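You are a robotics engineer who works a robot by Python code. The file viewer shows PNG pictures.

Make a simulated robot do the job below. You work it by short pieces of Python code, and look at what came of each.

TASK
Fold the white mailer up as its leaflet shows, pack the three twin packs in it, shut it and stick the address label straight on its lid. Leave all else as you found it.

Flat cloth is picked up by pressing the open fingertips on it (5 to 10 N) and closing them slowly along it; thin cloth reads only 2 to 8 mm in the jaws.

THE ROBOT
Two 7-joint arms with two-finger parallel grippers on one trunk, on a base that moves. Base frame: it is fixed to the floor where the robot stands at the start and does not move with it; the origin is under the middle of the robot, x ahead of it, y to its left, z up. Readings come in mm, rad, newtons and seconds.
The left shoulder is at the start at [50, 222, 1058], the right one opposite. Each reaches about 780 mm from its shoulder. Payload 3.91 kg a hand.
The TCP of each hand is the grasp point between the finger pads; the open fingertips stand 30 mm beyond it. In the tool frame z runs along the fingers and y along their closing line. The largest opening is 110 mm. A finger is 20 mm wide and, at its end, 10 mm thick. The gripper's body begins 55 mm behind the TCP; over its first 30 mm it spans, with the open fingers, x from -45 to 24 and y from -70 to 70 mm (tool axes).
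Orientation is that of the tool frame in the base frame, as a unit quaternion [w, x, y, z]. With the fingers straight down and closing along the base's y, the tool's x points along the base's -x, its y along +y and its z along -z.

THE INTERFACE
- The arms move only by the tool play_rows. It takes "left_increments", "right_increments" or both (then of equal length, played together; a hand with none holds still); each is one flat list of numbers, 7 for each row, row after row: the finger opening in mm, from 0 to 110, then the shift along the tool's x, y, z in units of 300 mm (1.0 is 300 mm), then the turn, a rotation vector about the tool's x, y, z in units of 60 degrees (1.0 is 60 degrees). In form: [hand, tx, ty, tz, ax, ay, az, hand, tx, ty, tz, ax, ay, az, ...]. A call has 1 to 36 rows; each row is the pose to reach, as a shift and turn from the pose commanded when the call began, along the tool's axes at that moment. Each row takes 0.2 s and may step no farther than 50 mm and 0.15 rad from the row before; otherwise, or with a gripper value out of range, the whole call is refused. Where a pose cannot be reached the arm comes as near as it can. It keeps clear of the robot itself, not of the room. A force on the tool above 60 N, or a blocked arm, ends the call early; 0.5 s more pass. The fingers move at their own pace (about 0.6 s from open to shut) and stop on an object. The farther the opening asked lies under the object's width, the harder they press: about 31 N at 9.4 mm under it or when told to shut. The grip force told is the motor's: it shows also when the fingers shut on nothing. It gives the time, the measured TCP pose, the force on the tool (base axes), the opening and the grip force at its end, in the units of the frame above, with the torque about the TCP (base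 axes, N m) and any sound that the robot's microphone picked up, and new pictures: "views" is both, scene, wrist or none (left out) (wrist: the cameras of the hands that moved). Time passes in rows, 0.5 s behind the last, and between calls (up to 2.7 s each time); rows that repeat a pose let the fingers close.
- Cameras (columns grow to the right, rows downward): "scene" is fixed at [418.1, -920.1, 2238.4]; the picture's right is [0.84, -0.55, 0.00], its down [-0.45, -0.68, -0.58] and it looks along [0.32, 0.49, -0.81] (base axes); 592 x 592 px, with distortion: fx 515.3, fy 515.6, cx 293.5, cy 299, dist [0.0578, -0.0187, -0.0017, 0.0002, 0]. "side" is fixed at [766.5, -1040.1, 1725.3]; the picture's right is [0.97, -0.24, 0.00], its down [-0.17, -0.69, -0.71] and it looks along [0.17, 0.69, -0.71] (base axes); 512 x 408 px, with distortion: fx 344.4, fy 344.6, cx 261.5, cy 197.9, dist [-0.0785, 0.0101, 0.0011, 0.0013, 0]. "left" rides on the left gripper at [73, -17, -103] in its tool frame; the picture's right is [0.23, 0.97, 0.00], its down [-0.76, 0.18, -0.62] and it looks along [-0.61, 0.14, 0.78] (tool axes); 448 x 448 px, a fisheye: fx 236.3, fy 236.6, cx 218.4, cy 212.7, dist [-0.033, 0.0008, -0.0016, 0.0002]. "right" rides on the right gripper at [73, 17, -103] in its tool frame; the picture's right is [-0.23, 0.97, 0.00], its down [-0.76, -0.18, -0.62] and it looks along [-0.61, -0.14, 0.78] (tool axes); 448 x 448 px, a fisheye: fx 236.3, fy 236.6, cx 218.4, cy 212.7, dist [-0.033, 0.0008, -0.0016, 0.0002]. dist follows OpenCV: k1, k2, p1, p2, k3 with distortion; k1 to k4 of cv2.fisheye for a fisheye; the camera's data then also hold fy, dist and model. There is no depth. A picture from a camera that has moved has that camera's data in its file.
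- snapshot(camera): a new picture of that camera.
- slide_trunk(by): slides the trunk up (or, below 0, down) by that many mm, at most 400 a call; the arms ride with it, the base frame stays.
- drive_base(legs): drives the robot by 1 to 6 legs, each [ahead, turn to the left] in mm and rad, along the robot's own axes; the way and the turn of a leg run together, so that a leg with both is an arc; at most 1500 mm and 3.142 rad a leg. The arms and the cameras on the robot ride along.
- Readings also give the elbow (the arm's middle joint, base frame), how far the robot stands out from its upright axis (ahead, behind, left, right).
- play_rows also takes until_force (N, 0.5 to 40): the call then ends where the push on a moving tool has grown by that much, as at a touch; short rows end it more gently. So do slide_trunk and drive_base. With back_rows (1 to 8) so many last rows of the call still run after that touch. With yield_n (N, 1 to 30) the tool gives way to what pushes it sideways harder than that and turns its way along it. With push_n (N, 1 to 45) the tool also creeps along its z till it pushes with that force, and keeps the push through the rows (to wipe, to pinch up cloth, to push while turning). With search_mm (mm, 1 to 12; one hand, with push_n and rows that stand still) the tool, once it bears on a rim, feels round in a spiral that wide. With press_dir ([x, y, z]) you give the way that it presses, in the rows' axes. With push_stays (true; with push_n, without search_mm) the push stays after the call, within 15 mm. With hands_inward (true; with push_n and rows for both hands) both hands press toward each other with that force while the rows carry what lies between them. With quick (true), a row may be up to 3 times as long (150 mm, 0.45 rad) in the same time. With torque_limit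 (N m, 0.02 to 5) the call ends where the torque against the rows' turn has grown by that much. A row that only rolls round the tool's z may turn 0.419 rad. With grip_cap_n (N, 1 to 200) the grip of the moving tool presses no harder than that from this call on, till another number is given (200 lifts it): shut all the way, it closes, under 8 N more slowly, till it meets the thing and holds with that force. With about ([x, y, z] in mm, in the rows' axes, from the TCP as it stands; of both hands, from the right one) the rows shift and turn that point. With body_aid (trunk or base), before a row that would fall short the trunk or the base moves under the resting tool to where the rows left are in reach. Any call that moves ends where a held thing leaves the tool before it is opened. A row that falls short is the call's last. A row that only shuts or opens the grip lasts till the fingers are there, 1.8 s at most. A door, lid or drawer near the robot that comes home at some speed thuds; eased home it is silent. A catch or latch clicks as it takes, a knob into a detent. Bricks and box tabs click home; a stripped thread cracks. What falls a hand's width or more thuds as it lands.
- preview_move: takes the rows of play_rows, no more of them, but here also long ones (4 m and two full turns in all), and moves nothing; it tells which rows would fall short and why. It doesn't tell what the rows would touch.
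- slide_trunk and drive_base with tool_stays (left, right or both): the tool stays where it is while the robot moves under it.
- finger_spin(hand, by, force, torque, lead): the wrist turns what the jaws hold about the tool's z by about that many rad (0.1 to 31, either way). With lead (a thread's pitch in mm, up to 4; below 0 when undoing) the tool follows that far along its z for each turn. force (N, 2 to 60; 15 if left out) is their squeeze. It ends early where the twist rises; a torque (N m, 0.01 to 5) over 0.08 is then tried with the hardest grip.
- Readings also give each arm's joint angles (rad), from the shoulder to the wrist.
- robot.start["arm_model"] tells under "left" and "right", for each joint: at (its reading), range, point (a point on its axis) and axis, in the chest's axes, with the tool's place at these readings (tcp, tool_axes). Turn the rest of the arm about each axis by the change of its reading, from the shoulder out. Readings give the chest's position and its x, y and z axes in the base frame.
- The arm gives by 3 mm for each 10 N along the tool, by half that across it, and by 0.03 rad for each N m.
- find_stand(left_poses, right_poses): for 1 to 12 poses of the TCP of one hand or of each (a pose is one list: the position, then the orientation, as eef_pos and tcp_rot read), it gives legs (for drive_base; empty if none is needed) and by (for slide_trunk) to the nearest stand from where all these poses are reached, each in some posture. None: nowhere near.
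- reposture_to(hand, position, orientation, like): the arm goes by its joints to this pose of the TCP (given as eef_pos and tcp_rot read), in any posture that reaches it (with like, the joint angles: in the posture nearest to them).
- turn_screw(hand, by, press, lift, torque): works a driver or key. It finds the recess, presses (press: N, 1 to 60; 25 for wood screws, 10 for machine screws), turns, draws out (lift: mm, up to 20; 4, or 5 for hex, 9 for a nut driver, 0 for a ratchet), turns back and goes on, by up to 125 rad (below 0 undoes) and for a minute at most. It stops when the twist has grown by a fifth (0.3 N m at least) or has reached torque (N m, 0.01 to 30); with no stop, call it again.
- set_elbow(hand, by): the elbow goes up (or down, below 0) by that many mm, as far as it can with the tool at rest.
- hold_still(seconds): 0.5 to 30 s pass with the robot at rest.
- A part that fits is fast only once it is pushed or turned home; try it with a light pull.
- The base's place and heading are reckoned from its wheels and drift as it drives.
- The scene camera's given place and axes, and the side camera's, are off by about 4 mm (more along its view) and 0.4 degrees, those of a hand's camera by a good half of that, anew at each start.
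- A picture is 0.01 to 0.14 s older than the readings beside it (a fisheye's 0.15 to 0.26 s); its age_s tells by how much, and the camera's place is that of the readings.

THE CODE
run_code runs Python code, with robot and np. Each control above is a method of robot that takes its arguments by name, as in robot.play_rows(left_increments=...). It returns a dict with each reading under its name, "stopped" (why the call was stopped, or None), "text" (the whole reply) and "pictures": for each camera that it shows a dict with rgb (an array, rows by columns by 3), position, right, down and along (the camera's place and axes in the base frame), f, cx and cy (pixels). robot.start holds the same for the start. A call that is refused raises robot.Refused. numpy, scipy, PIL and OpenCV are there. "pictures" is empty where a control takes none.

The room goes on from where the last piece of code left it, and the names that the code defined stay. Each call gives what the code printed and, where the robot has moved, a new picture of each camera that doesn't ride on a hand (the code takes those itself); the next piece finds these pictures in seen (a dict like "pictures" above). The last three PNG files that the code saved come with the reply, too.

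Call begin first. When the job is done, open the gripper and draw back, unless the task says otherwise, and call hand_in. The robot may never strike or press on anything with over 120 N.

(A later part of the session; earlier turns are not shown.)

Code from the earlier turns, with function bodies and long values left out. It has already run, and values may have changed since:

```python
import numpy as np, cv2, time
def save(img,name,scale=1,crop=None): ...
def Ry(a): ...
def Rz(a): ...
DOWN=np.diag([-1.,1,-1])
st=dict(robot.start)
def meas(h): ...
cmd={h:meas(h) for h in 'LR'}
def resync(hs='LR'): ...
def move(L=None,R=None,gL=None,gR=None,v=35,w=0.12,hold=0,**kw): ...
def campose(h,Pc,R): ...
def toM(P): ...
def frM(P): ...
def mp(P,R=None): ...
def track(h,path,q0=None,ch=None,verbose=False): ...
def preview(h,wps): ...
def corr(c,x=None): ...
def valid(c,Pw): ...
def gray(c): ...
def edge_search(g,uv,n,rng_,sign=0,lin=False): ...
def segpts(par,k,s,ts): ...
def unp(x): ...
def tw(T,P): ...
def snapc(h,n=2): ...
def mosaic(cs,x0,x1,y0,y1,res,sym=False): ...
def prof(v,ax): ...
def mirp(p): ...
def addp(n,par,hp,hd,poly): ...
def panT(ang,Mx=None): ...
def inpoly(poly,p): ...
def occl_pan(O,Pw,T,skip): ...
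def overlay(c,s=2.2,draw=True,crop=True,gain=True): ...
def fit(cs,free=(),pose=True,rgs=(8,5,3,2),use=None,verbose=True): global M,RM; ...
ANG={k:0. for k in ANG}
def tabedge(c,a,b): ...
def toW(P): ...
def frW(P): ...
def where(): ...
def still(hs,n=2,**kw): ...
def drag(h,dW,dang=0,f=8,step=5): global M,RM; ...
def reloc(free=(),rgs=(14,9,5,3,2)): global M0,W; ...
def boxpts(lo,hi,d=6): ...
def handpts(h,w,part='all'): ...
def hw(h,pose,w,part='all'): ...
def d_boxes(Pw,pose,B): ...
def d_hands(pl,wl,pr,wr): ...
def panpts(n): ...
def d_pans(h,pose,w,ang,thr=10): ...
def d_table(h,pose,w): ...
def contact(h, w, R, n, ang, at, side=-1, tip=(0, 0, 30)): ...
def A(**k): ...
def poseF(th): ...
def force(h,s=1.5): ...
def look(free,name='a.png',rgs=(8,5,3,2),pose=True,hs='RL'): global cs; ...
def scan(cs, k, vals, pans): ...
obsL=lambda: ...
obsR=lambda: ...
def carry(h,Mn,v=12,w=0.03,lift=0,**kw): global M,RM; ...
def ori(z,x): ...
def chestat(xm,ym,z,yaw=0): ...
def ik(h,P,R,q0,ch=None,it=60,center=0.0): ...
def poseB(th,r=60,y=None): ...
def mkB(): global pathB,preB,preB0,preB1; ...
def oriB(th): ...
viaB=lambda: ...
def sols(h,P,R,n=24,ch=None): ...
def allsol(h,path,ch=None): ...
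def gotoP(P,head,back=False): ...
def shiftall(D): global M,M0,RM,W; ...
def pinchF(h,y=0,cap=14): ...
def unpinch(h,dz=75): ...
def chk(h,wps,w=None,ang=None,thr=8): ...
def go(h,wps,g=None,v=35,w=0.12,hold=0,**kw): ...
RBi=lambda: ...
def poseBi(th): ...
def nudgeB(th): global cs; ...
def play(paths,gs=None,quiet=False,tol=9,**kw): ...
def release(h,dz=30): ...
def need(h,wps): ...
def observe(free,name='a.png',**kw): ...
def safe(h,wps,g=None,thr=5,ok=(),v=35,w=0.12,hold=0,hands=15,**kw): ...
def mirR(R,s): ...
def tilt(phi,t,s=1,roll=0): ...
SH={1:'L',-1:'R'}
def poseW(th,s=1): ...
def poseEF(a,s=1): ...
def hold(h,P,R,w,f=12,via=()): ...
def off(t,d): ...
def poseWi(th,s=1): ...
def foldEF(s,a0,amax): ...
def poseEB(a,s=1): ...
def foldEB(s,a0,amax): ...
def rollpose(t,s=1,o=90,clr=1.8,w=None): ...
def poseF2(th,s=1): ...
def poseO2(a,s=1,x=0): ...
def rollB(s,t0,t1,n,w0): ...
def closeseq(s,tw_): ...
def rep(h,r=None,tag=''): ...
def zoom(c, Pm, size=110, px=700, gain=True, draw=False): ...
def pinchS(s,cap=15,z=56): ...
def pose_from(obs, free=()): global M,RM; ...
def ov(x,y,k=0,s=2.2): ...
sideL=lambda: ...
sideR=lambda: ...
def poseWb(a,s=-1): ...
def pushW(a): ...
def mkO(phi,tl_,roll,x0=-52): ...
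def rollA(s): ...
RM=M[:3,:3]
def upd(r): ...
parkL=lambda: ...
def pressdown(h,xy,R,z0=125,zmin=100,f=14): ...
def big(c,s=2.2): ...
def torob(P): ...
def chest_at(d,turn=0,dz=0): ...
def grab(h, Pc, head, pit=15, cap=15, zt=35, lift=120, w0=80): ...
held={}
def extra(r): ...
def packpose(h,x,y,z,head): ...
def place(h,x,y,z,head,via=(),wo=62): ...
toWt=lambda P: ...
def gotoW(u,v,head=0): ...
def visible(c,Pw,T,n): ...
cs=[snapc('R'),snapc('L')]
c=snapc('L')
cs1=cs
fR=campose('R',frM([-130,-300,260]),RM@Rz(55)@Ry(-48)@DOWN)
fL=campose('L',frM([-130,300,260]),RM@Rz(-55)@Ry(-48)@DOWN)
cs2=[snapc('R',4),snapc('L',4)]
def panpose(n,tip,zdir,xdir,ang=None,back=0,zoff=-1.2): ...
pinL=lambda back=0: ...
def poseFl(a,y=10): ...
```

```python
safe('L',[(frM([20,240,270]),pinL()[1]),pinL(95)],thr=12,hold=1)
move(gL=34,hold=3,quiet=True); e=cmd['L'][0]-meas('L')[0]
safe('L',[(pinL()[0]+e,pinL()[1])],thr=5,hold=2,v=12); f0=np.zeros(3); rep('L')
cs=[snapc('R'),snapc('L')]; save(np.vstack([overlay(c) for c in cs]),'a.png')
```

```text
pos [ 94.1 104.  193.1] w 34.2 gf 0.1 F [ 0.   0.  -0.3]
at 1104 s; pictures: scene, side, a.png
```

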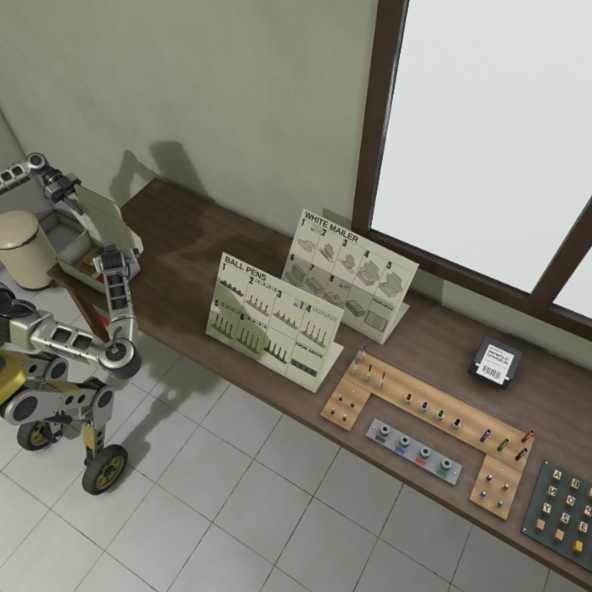

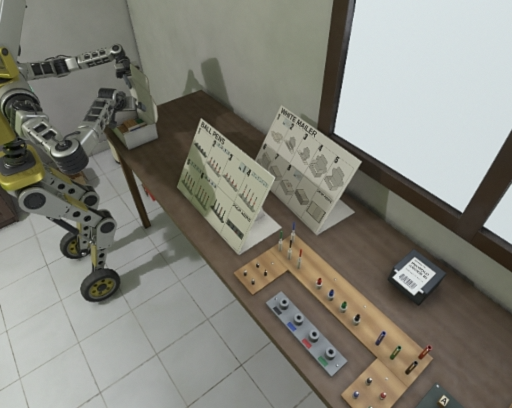

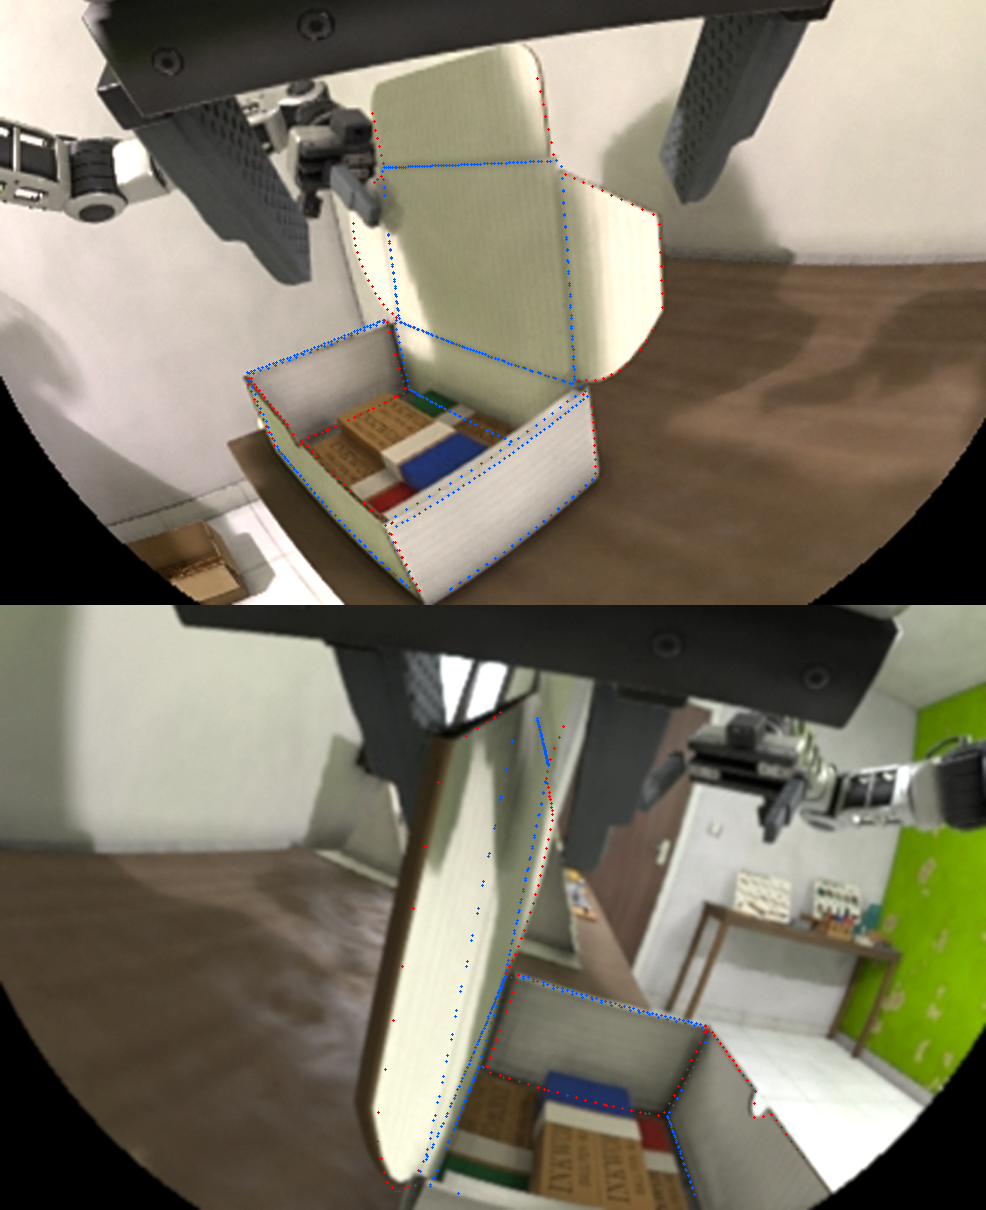

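```python
r=play({'L':[cmd['L']]*6},{'L':0},grip_cap_n=200,quiet=True); rep('L',r)
p0=poseFl(-3); up=lambda p,d: (p[0]+[0,0,d],p[1])
move(gR=0,hold=3,quiet=True)
safe('R',[(frM([-20,-150,345]),RM@Rz(30)@Ry(-25)@DOWN),(frM([60,-30,350]),RM@DOWN),up(p0,45)],thr=12,hold=1); e=cmd['R'][0]-meas('R')[0]
safe('R',[(p0[0]+e,p0[1])],thr=3,hold=2,v=12); f0=np.array(st['right_contact_force'])@RM; rep('R')
for a0,a1 in ((0,35),(35,70)):
    seq=[poseFl(a) for a in np.arange(a0+5,a1+1,5.)]; seq=[(P+e,R) for P,R in seq]; need('R',seq)
    r=play({'R':seq+[seq[-1]]*2},quiet=True); rep('R',r,str(a1)); print('  L',np.array(st['left_contact_force'])@RM,np.array(st['left_ft_torque'])@RM)
ANG['flap']=70
cs=[snapc('R'),snapc('L')]; save(np.vstack([overlay(c) for c in cs]),'a.png')
```

```text
pos [ 94.4 104.  192.9] w 2.4 gf 31.7 F [ 0.  -0.2  0.8] 
Traceback (most recent call last):
  File "code149", line 4, in <module>
    safe('R',[(frM([-20,-150,345]),RM@Rz(30)@Ry(-25)@DOWN),(frM([60,-30,350]),RM@DOWN),up(p0,45)],thr=12,hold=1); e=cmd['R'][0]-meas('R')[0]
    ~~~~^^^^^^^^^^^^^^^^^^^^^^^^^^^^^^^^^^^^^^^^^^^^^^^^^^^^^^^^^^^^^^^^^^^^^^^^^^^^^^^^^^^^^^^^^^^^^^^^^^^^^^^^
  File "code65", line 18, in safe
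    need(h,wps); kw.setdefault('quiet',True)
    ~~~~^^^^^^^
  File "code61", line 16, in need
    if 'every row is in reach' not in t: raise RuntimeError(t)
                                         ^^^^^^^^^^^^^^^^^^^^^
RuntimeError: right hand would fall short: row 3 (row 3: the arm is stretched; short by 6.0 mm and 0.0 rad; the last pose is in reach with the trunk moved by 50.0 mm; with body_aid the robot looks for a place from which the rows are in reach)
at 1111 s; pictures: scene, side
```

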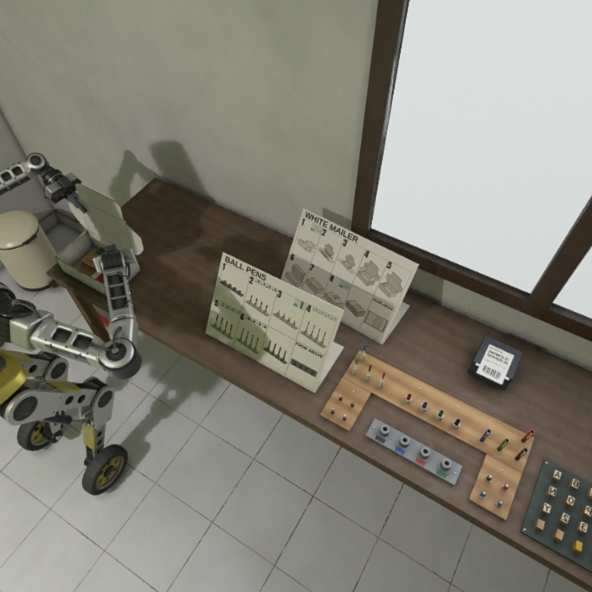

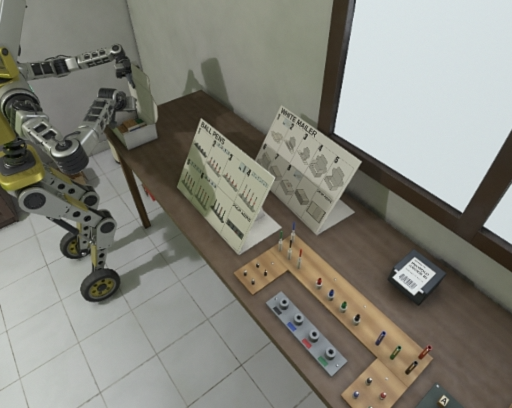

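```python
def poseFl(a,y=-15): return contact('R',0,RM@Ry(-np.interp(a,[0,60,120],[15,15,22]))@DOWN,'flap',A(flap=a),(350,y))
p0=poseFl(-2); print(toM(p0[0]))
safe('R',[(frM([-20,-150,340]),RM@Rz(30)@Ry(-25)@DOWN),(frM([60,-40,340]),p0[1]),up(p0,40)],thr=10,hold=1); e=cmd['R'][0]-meas('R')[0]
safe('R',[(p0[0]+e,p0[1])],thr=3,hold=2,v=12); f0=np.array(st['right_contact_force'])@RM; rep('R')
for a0,a1 in ((0,35),(35,70)):
    seq=[poseFl(a) for a in np.arange(a0+5,a1+1,5.)]; seq=[(P+e,R) for P,R in seq]; need('R',seq)
    r=play({'R':seq+[seq[-1]]*2},quiet=True); rep('R',r,str(a1)); print('  L',np.array(st['left_contact_force'])@RM,np.array(st['left_ft_torque'])@RM)
ANG['flap']=70
cs=[snapc('R'),snapc('L')]; save(np.vstack([overlay(c) for c in cs]),'a.png')
```

```text
[116.5 -15.  299.3]
 pos [116.5 -15.2 300.7] w 0.0 gf 5.5 F [0. 0. 0.] 
35 pos [ 75.9 -15.1 302. ] w 0.0 gf 4.3 F [5.  0.2 0.2] 
  L [-5.2 -0.4  0.1] [ 0.1 -0.4 -0.5]
70 pos [ 44.  -14.2 282. ] w 0.0 gf 5.0 F [ 1.5 -0.9  2.1] 
  L [-1.8 -0.8 -0.7] [-0.1 -0.3 -0.5]
at 1119 s; pictures: scene, side, a.png
```

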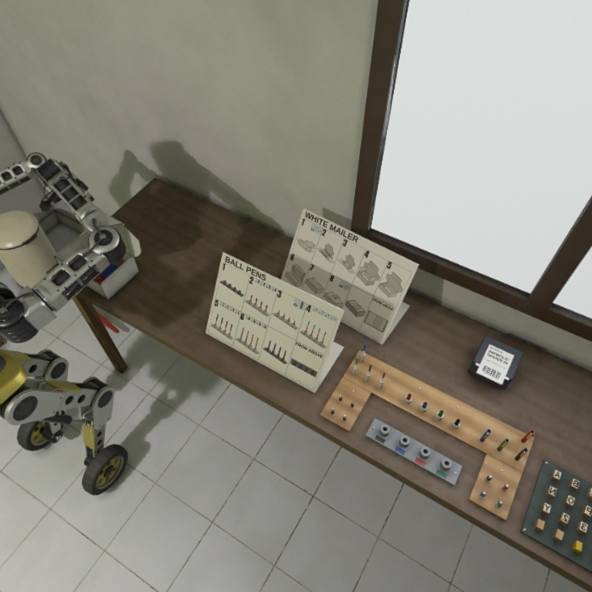

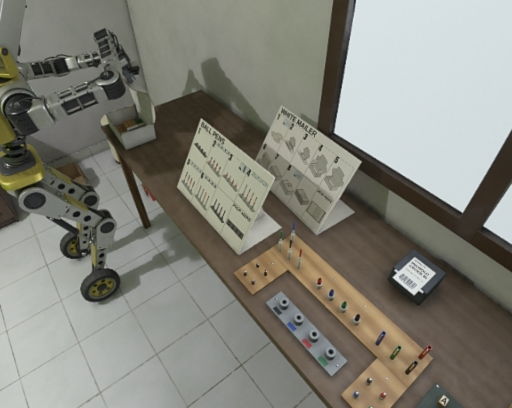

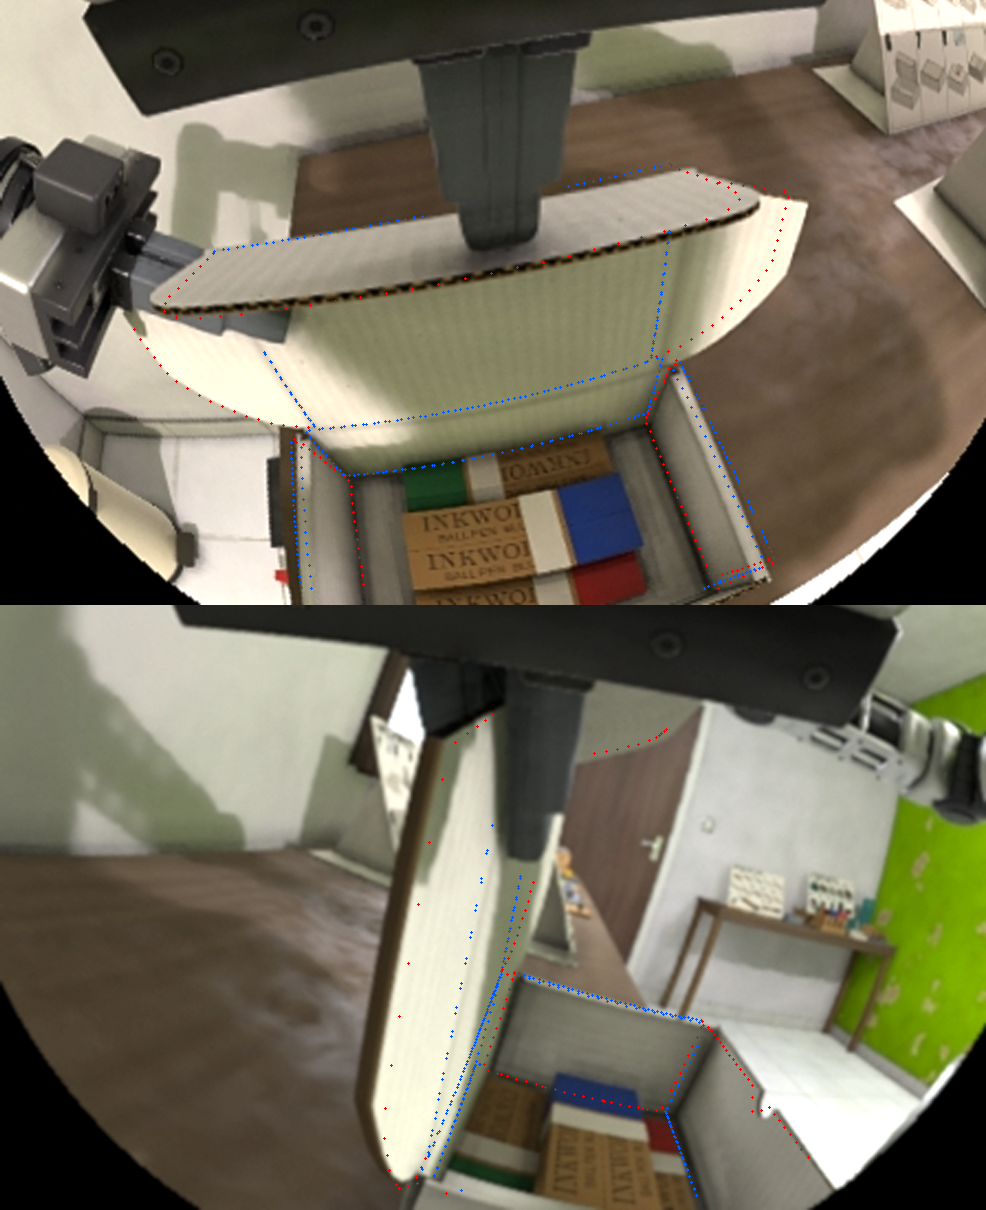

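```python
for a0,a1 in ((70,90),(90,112)):
    seq=[poseFl(a) for a in np.linspace(a0+4,a1,5)]; seq=[(P+e,R) for P,R in seq]; need('R',seq)
    r=play({'R':seq+[seq[-1]]*3},quiet=True); rep('R',r,str(a1)); print('  L',np.array(st['left_contact_force'])@RM,np.array(st['left_ft_torque'])@RM)
ANG['flap']=112
csA=[snapc('R'),snapc('L')]; fit(csA,['flap','lid'],rgs=(6,4,3)); imA=np.vstack([overlay(c) for c in csA])
seq=[poseFl(a) for a in np.linspace(106,62,8)]; seq=[(P+e,R) for P,R in seq]
play({'R':seq+[up(seq[-1],15)]},quiet=True); resync('R'); ANG['flap']=77
fR=campose('R',frM([-130,-300,260]),RM@Rz(55)@Ry(-48)@DOWN)
safe('R',[(frM([0,-140,300]),RM@Rz(30)@Ry(-30)@DOWN),fR],thr=12,hold=1); move(gR=110,hold=3,quiet=True)
look(['flap','lid','wR'],name=None); where()
save(np.hstack([imA,np.vstack([overlay(c) for c in cs])]),'a.png')
```

```text
90 pos [ 33.  -13.7 259.7] w 0.0 gf 4.6 F [ 3.2 -2.   2.7] 
  L [-2.1 -0.5 -0.1] [ 0.1 -0.2 -0.4]
112 pos [ 32.5 -14.3 237.1] w 0.0 gf 4.2 F [ 1.9 -0.4  3.3] 
  L [-1.  -0.4  0.6] [-0.  -0.1 -0.2]
fit n 216 med 0.48 pose vs M0 [-57.9 146. ] 3.51 {'flap': np.float64(112.8), 'lid': np.float64(-3.2)}
fit n 221 med 0.5 pose vs M0 [-59.3 148.5] 4.38 {'flap': np.float64(73.1), 'lid': np.float64(-5.8), 'wR': np.float64(6.6)}
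box in W [ 104.7 -161.3] 0.33 robot in W [-335.6 -185.4] 1.8 robot in M [-440.5  -21.6]
at 1128 s; pictures: scene, side, a.png
```

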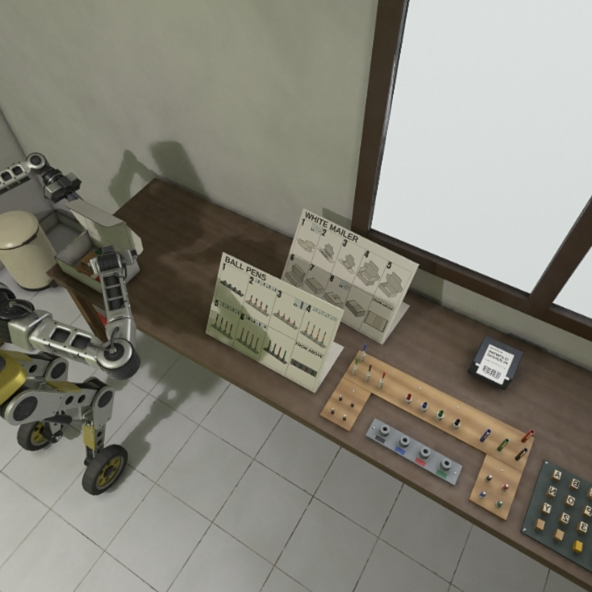

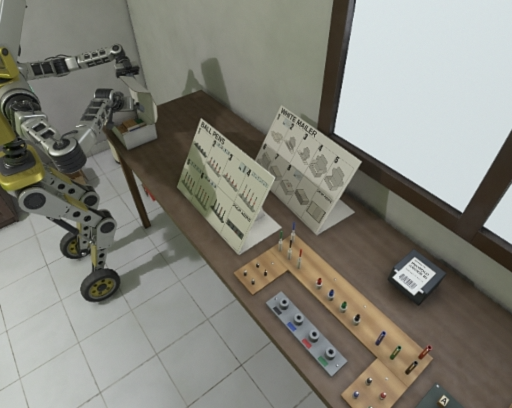

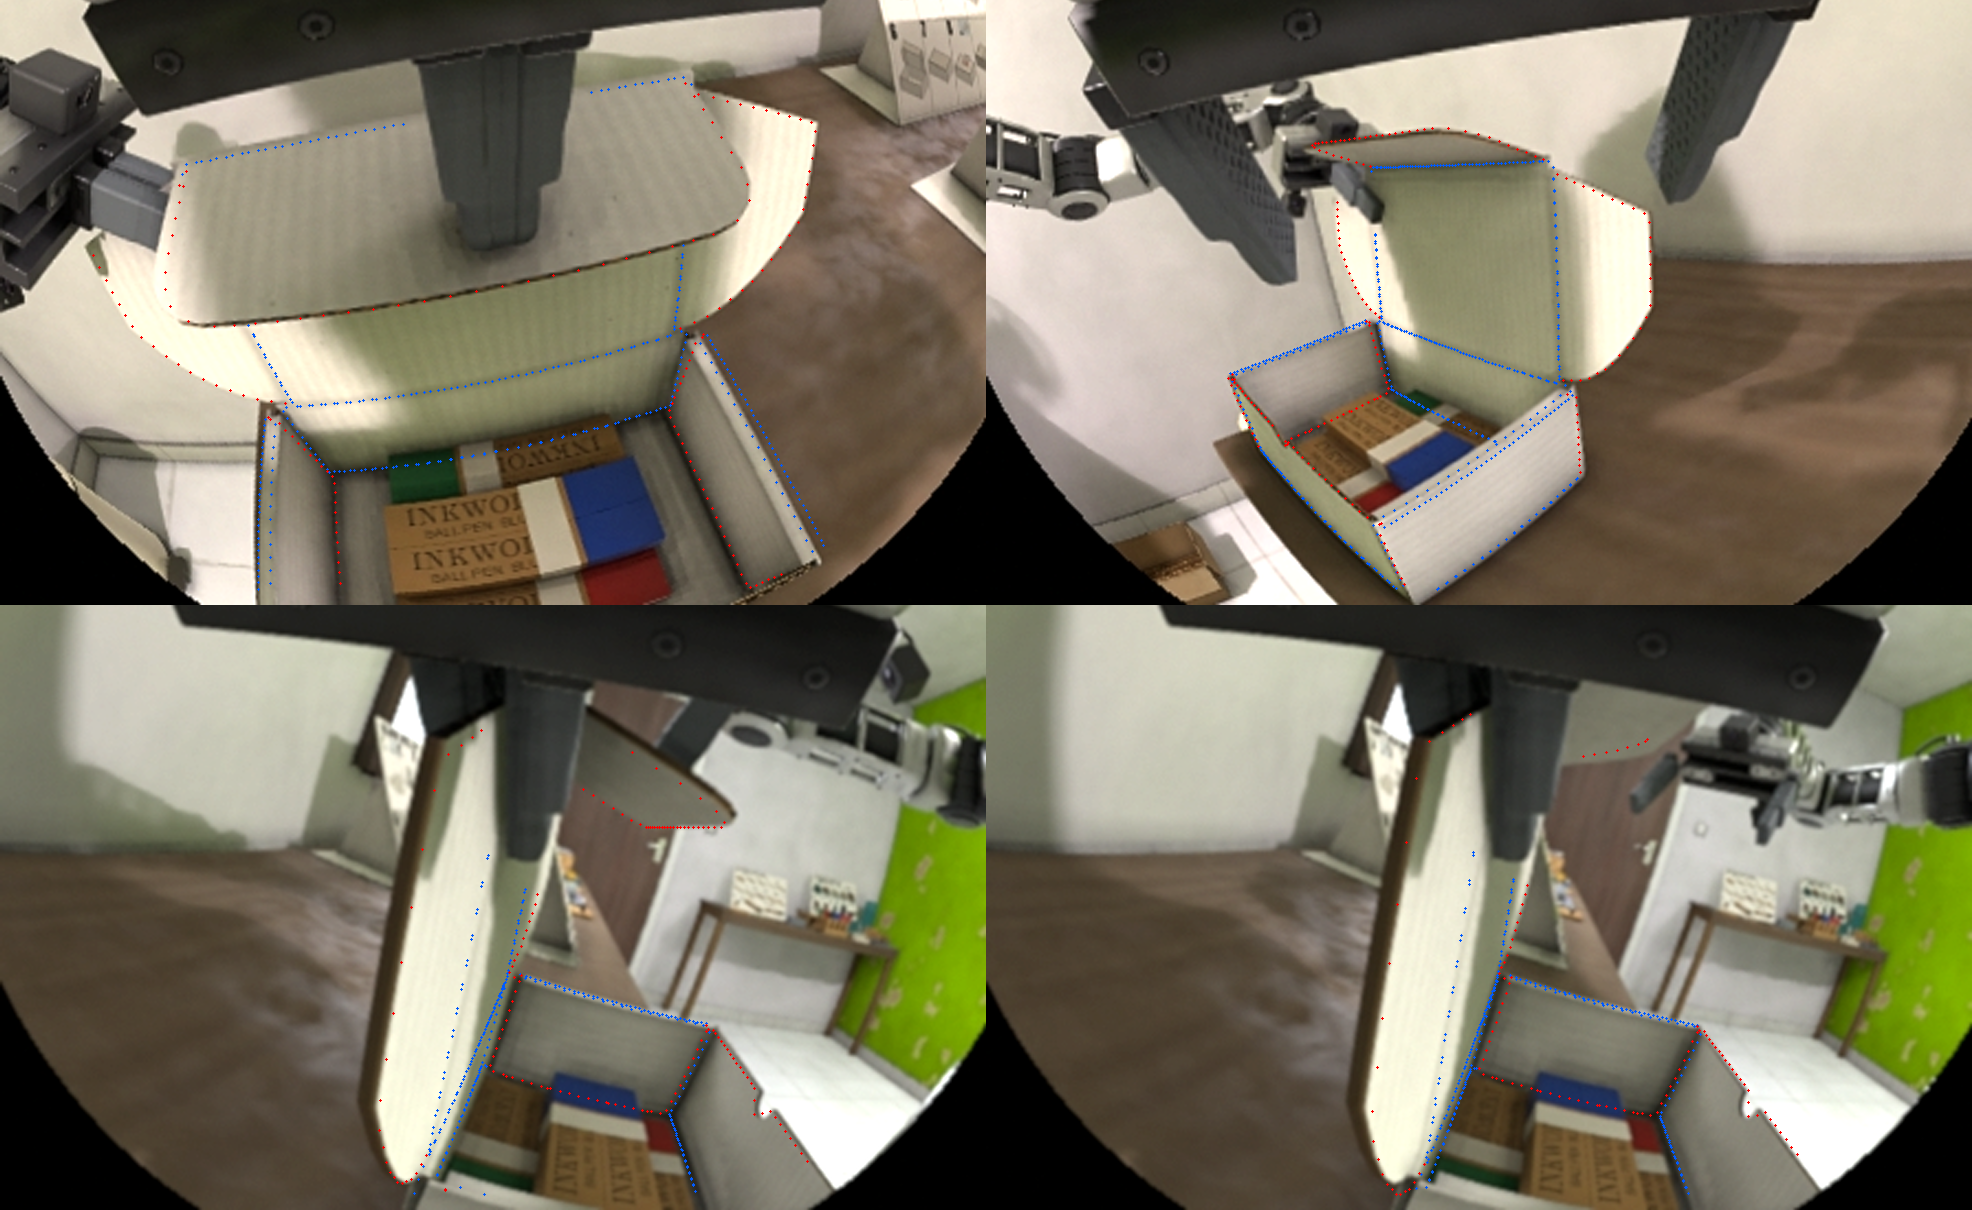

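```python
fit(cs[:1],['flap','lid','wR'],rgs=(4,3,2)); where()
def poseWg(a,s=-1):
    S=SH[s]; return contact(S,0,tilt(np.interp(a,[0,60,130],[-97,-88,-72]),64,s),'w'+S,A(**{'w'+S:a}),(236,np.interp(a,[0,90,130],[161,158,160])*s))
for a in (-8,10,30,60,90,110,125,132):
    p_=poseWg(a); print(a,toM(p_[0]),d_pans('R',p_,0,A(wR=a),15),round(d_hands(cmd['L'],3,p_,0)))
p0=poseWg(-10); back=lambda p,d:(p[0]-p[1][:,2]*d,p[1])
move(gR=0,hold=3,quiet=True)
safe('R',[(frM([20,-270,230]),p0[1]),back(p0,55)],thr=12,hold=1); e=cmd['R'][0]-meas('R')[0]
safe('R',[(p0[0]+e,p0[1])],thr=3,hold=2,v=12); f0=np.array(st['right_contact_force'])@RM; rep('R')
for a0,a1 in ((-10,20),(20,40),(40,60)):
    seq=[poseWg(a) for a in np.arange(a0+5,a1+1,5.)]; seq=[(P+e,R) for P,R in seq]; need('R',seq)
    r=play({'R':seq+[seq[-1]]*2},quiet=True); rep('R',r,str(a1)); print('  L',np.array(st['left_contact_force'])@RM,np.array(st['left_ft_torque'])@RM,st['left_gripper_width'])
    if st['left_gripper_width']>4.5: break
ANG['wR']=a1
cs=[snapc('R'),snapc('L')]; save(np.vstack([overlay(c) for c in cs]),'a.png')
```

```text
fit n 140 med 0.26 pose vs M0 [-60.4 147. ] 4.58 {'flap': np.float64(77.3), 'lid': np.float64(-8.8), 'wR': np.float64(11.0)}
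box in W [ 103.5 -162.8] 0.53 robot in W [-335.6 -185.4] 1.8 robot in M [-439.4  -18.6]
-8 [ 123.4 -185.2  167.2] {'wR': -0.1} 231
10 [ 104.1 -189.   171.4] {'wR': 0.6} 233
30 [  83.  -186.1  175.9] {'wR': 0.1} 229
60 [  55.6 -167.7  181.7] {'wR': 0.3} 212
90 [  40.8 -137.1  184.3] {'wR': 0.2} 185
110 [  39.  -116.2  184.3] {'wR': 0.4} 165
125 [  41.4 -102.8  183.4] {'wR': 0.6} 151
132 [ 43.8 -97.  182.7] {'wR': 1.2} 145
 pos [ 127.2 -182.4  165.1] w 0.3 gf 20.9 F [0. 0. 0.] 
20 pos [  96.4 -187.7  173.3] w 0.3 gf 20.9 F [-0.5  0.7  0.1] 
  L [-0.3  0.1 -0.2] [-0.  -0.1 -0. ] 2.3
40 pos [  75.2 -180.5  176.5] w 0.3 gf 20.9 F [ 0.9 -0.2 -1. ] 
  L [-1.8  1.5  0.6] [-0.1  0.  -0.3] 2.6
60 pos [  59.6 -166.   179.9] w 0.3 gf 20.9 F [ 1.8 -1.5 -2.3] 
  L [-0.1  2.1  0.5] [-0.2  0.  -0.3] 2.6
at 1142 s; pictures: scene, side, a.png
```

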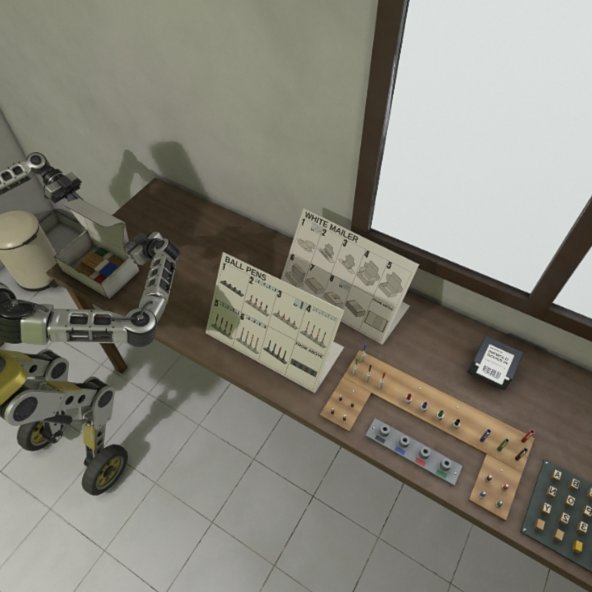

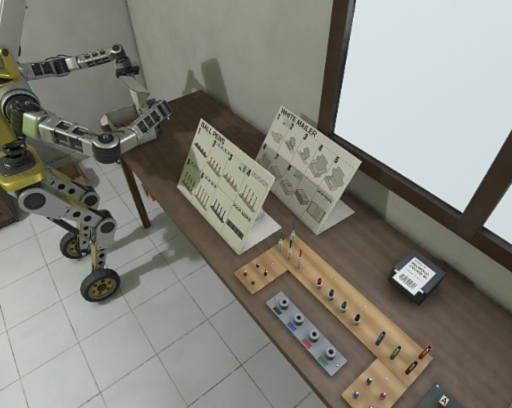

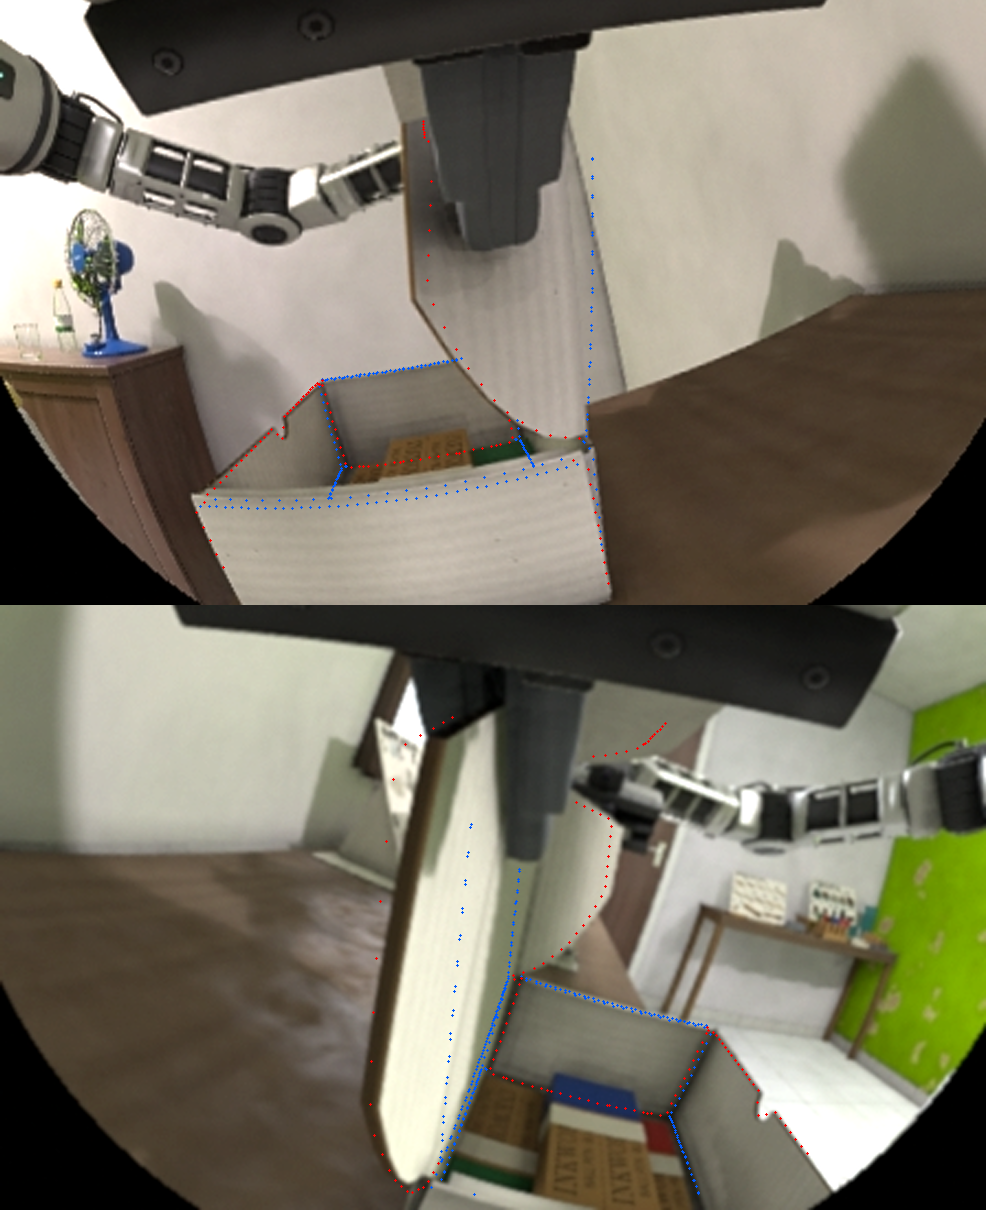

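```python
ANG.update(lid=-4.5,wL=0.,flap=75.)
fit(cs,['lid','wR'],rgs=(8,5,3,2)); where()
def lidres(h='L'): return tw(np.linalg.inv(panT(ANG)['lid']),meas(h)[0])
print('L tcp in lid',lidres())
im=np.vstack([overlay(c) for c in cs])
seq=[poseWg(a) for a in np.linspace(ANG['wR']+3,100,9)]; seq=[(P+e,R) for P,R in seq]; need('R',seq)
r=play({'R':seq+[seq[-1]]*2},quiet=True); rep('R',r); print('  L',np.array(st['left_contact_force'])@RM,np.array(st['left_ft_torque'])@RM,st['left_gripper_width'])
ANG['wR']=100
look(['lid','wR'],name=None,rgs=(6,4,3,2)); print('L tcp in lid',lidres())
save(np.hstack([im,np.vstack([overlay(c) for c in cs])]),'a.png')
```

```text
fit n 182 med 0.37 pose vs M0 [-60.3 146. ] 3.45 {'lid': np.float64(-3.7), 'wR': np.float64(54.5)}
box in W [ 103.6 -163.7] -0.6 robot in W [-335.6 -185.4] 1.8 robot in M [-439.   -26.3]
L tcp in lid [271.9 107.5  -1.8]
 pos [  33.3 -124.6  180.5] w 0.3 gf 20.7 F [ 0.5 -1.3 -0. ] 
  L [-0.6  1.4  0.7] [ 0.1  0.  -0.3] 2.6
fit n 179 med 0.37 pose vs M0 [-61.4 146.2] 3.05 {'lid': np.float64(-3.6), 'wR': np.float64(102.4)}
L tcp in lid [270.4 108.7  -3.6]
at 1145 s; pictures: scene, side, a.png
```

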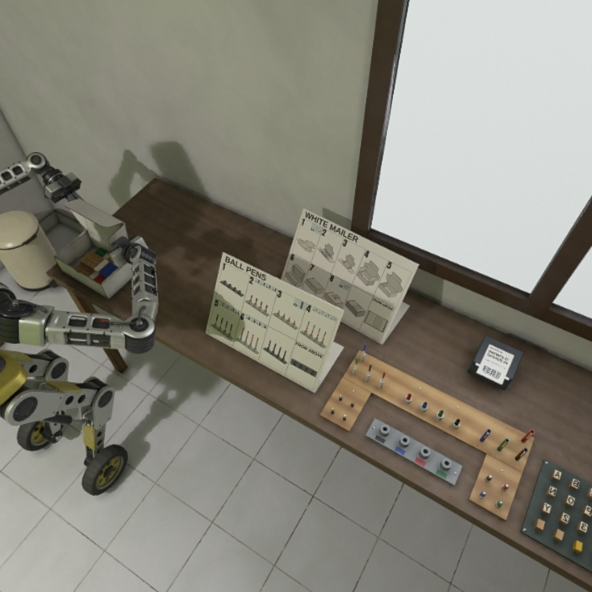

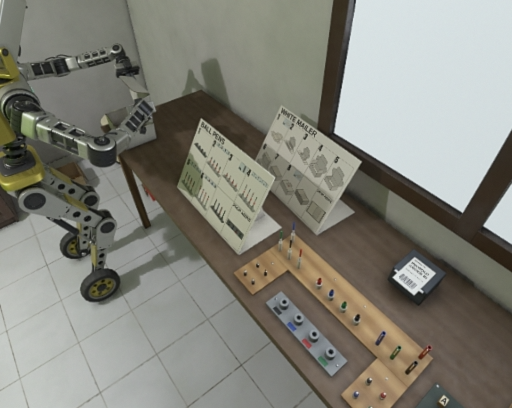

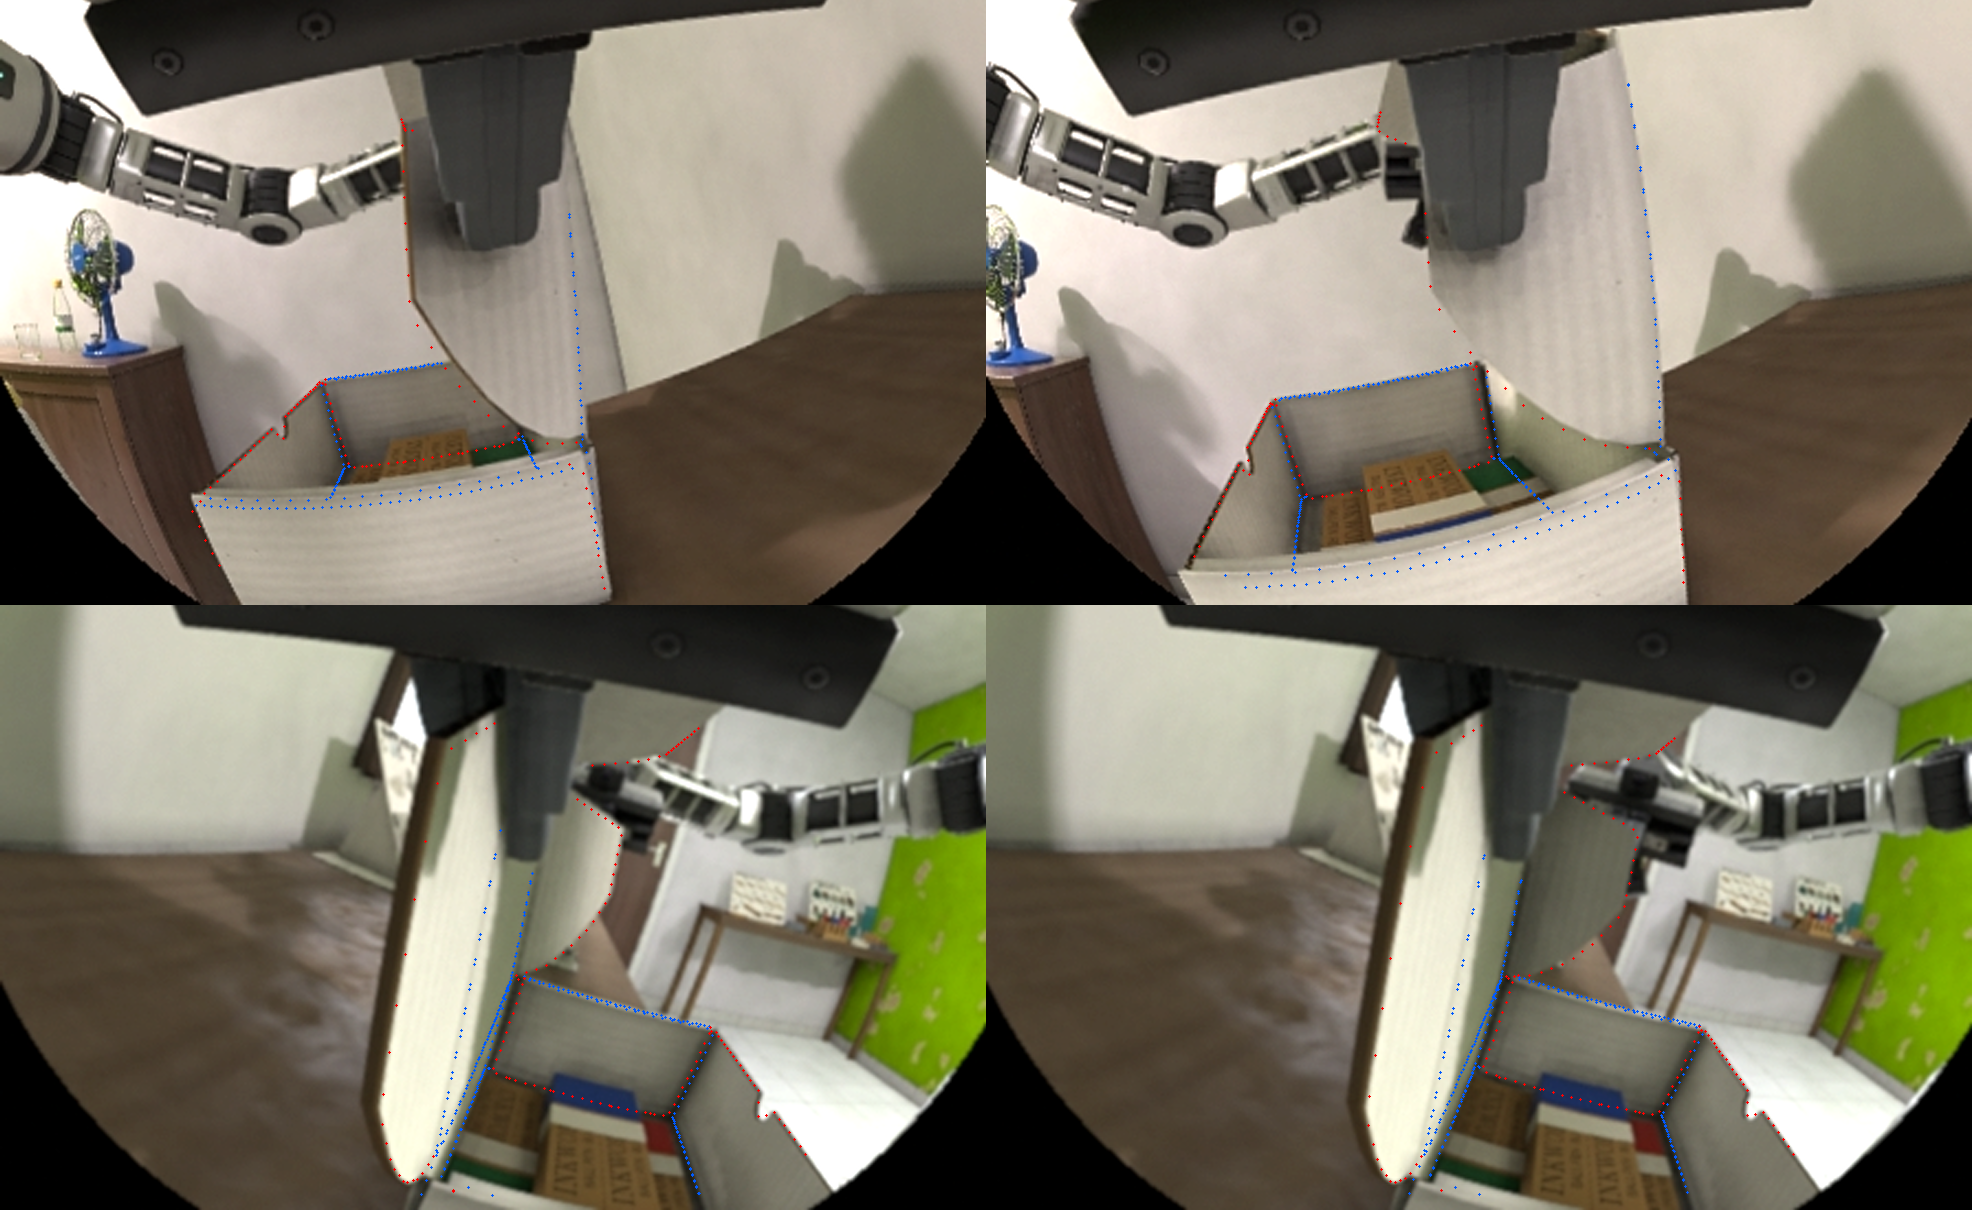

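```python
def poseWg(a,s=-1):
    S=SH[s]; return contact(S,0,tilt(np.interp(a,[0,60,130],[-97,-88,-72]),64,s),'w'+S,A(**{'w'+S:a}),(236,np.interp(a,[0,90,130],[161,157,157])*s))
def wingto(s,a0,a1,n=6,hold=3):
    S=SH[s]; seq=[poseWg(a,s) for a in np.linspace(a0,a1,n)]; seq=[(P+e,R) for P,R in seq]; need(S,seq)
    r=play({S:seq+[seq[-1]]*hold},quiet=True); rep(S,r,str(a1))
wingto(-1,104,123); ANG['wR']=123
look(['wR'],name=None,rgs=(6,4,3,2)); imA=np.vstack([overlay(c) for c in cs])
wingto(-1,118,72,8,0); resync('R'); ANG['wR']=88
safe('R',[back(cmd['R'],50)],thr=3)
frontR=lambda: campose('R',frM([-110,-104,230]),RM@Rz(15)@Ry(-30)@DOWN)
print(toM(frontR()[0]))
safe('R',[(frM([-40,-170,200]),RM@Rz(40)@Ry(-45)@DOWN),frontR()],thr=12,hold=1); move(gR=110,hold=3,quiet=True)
look(['wR','lid','flap'],name=None,rgs=(6,4,3,2))
save(np.hstack([imA,np.vstack([overlay(c) for c in cs])]),'a.png')
```

```text
123 pos [  37.3 -105.3  179.7] w 0.3 gf 21.3 F [ 0.  -1.4 -0.3] 
fit n 167 med 0.28 pose vs M0 [-60.5 145.2] 3.71 {'wR': np.float64(126.7)}
72 pos [  42.2 -154.7  179.9] w 0.3 gf 20.9 F [-0.9  0.9  1.1] 
[  5.2 -90.7 177.3]
Traceback (most recent call last):
  File "code154", line 12, in <module>
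    safe('R',[(frM([-40,-170,200]),RM@Rz(40)@Ry(-45)@DOWN),frontR()],thr=12,hold=1); move(gR=110,hold=3,quiet=True)
    ~~~~^^^^^^^^^^^^^^^^^^^^^^^^^^^^^^^^^^^^^^^^^^^^^^^^^^^^^^^^^^^^^^^^^^^^^^^^^^^
  File "code65", line 17, in safe
    if o or dh<hands: raise RuntimeError('clearance %s w=%s %s hands %.0f'%(h,w_,o,dh))
                      ^^^^^^^^^^^^^^^^^^^^^^^^^^^^^^^^^^^^^^^^^^^^^^^^^^^^^^^^^^^^^^^^^
RuntimeError: clearance R w=0 {'wR': 0.6} hands 161
at 1149 s; pictures: scene, side
```

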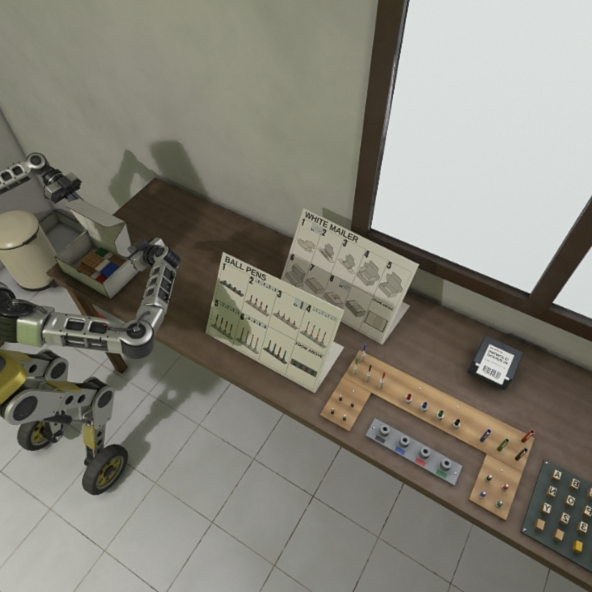

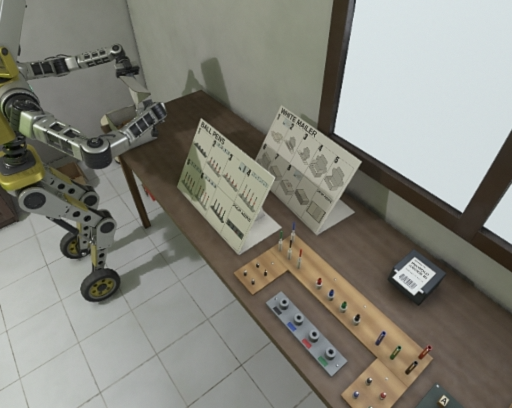

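```python
frontR=lambda: campose('R',frM([-165,-104,235]),RM@Rz(15)@Ry(-30)@DOWN)
safe('R',[(frM([-50,-170,200]),RM@Rz(40)@Ry(-45)@DOWN),frontR()],thr=12,hold=1)
print(d_pans('R',cmd['R'],110,ANG,40)); move(gR=110,hold=3,quiet=True)
look(['wR','lid','flap'],name=None,rgs=(6,4,3,2))
save(np.hstack([imA,np.vstack([overlay(c) for c in cs])]),'a.png')
```

```text
{}
fit n 179 med 0.36 pose vs M0 [-57.2 144.8] 4.34 {'wR': np.float64(82.7), 'lid': np.float64(-2.5), 'flap': np.float64(73.1)}
at 1154 s; pictures: scene, side, a.png
```

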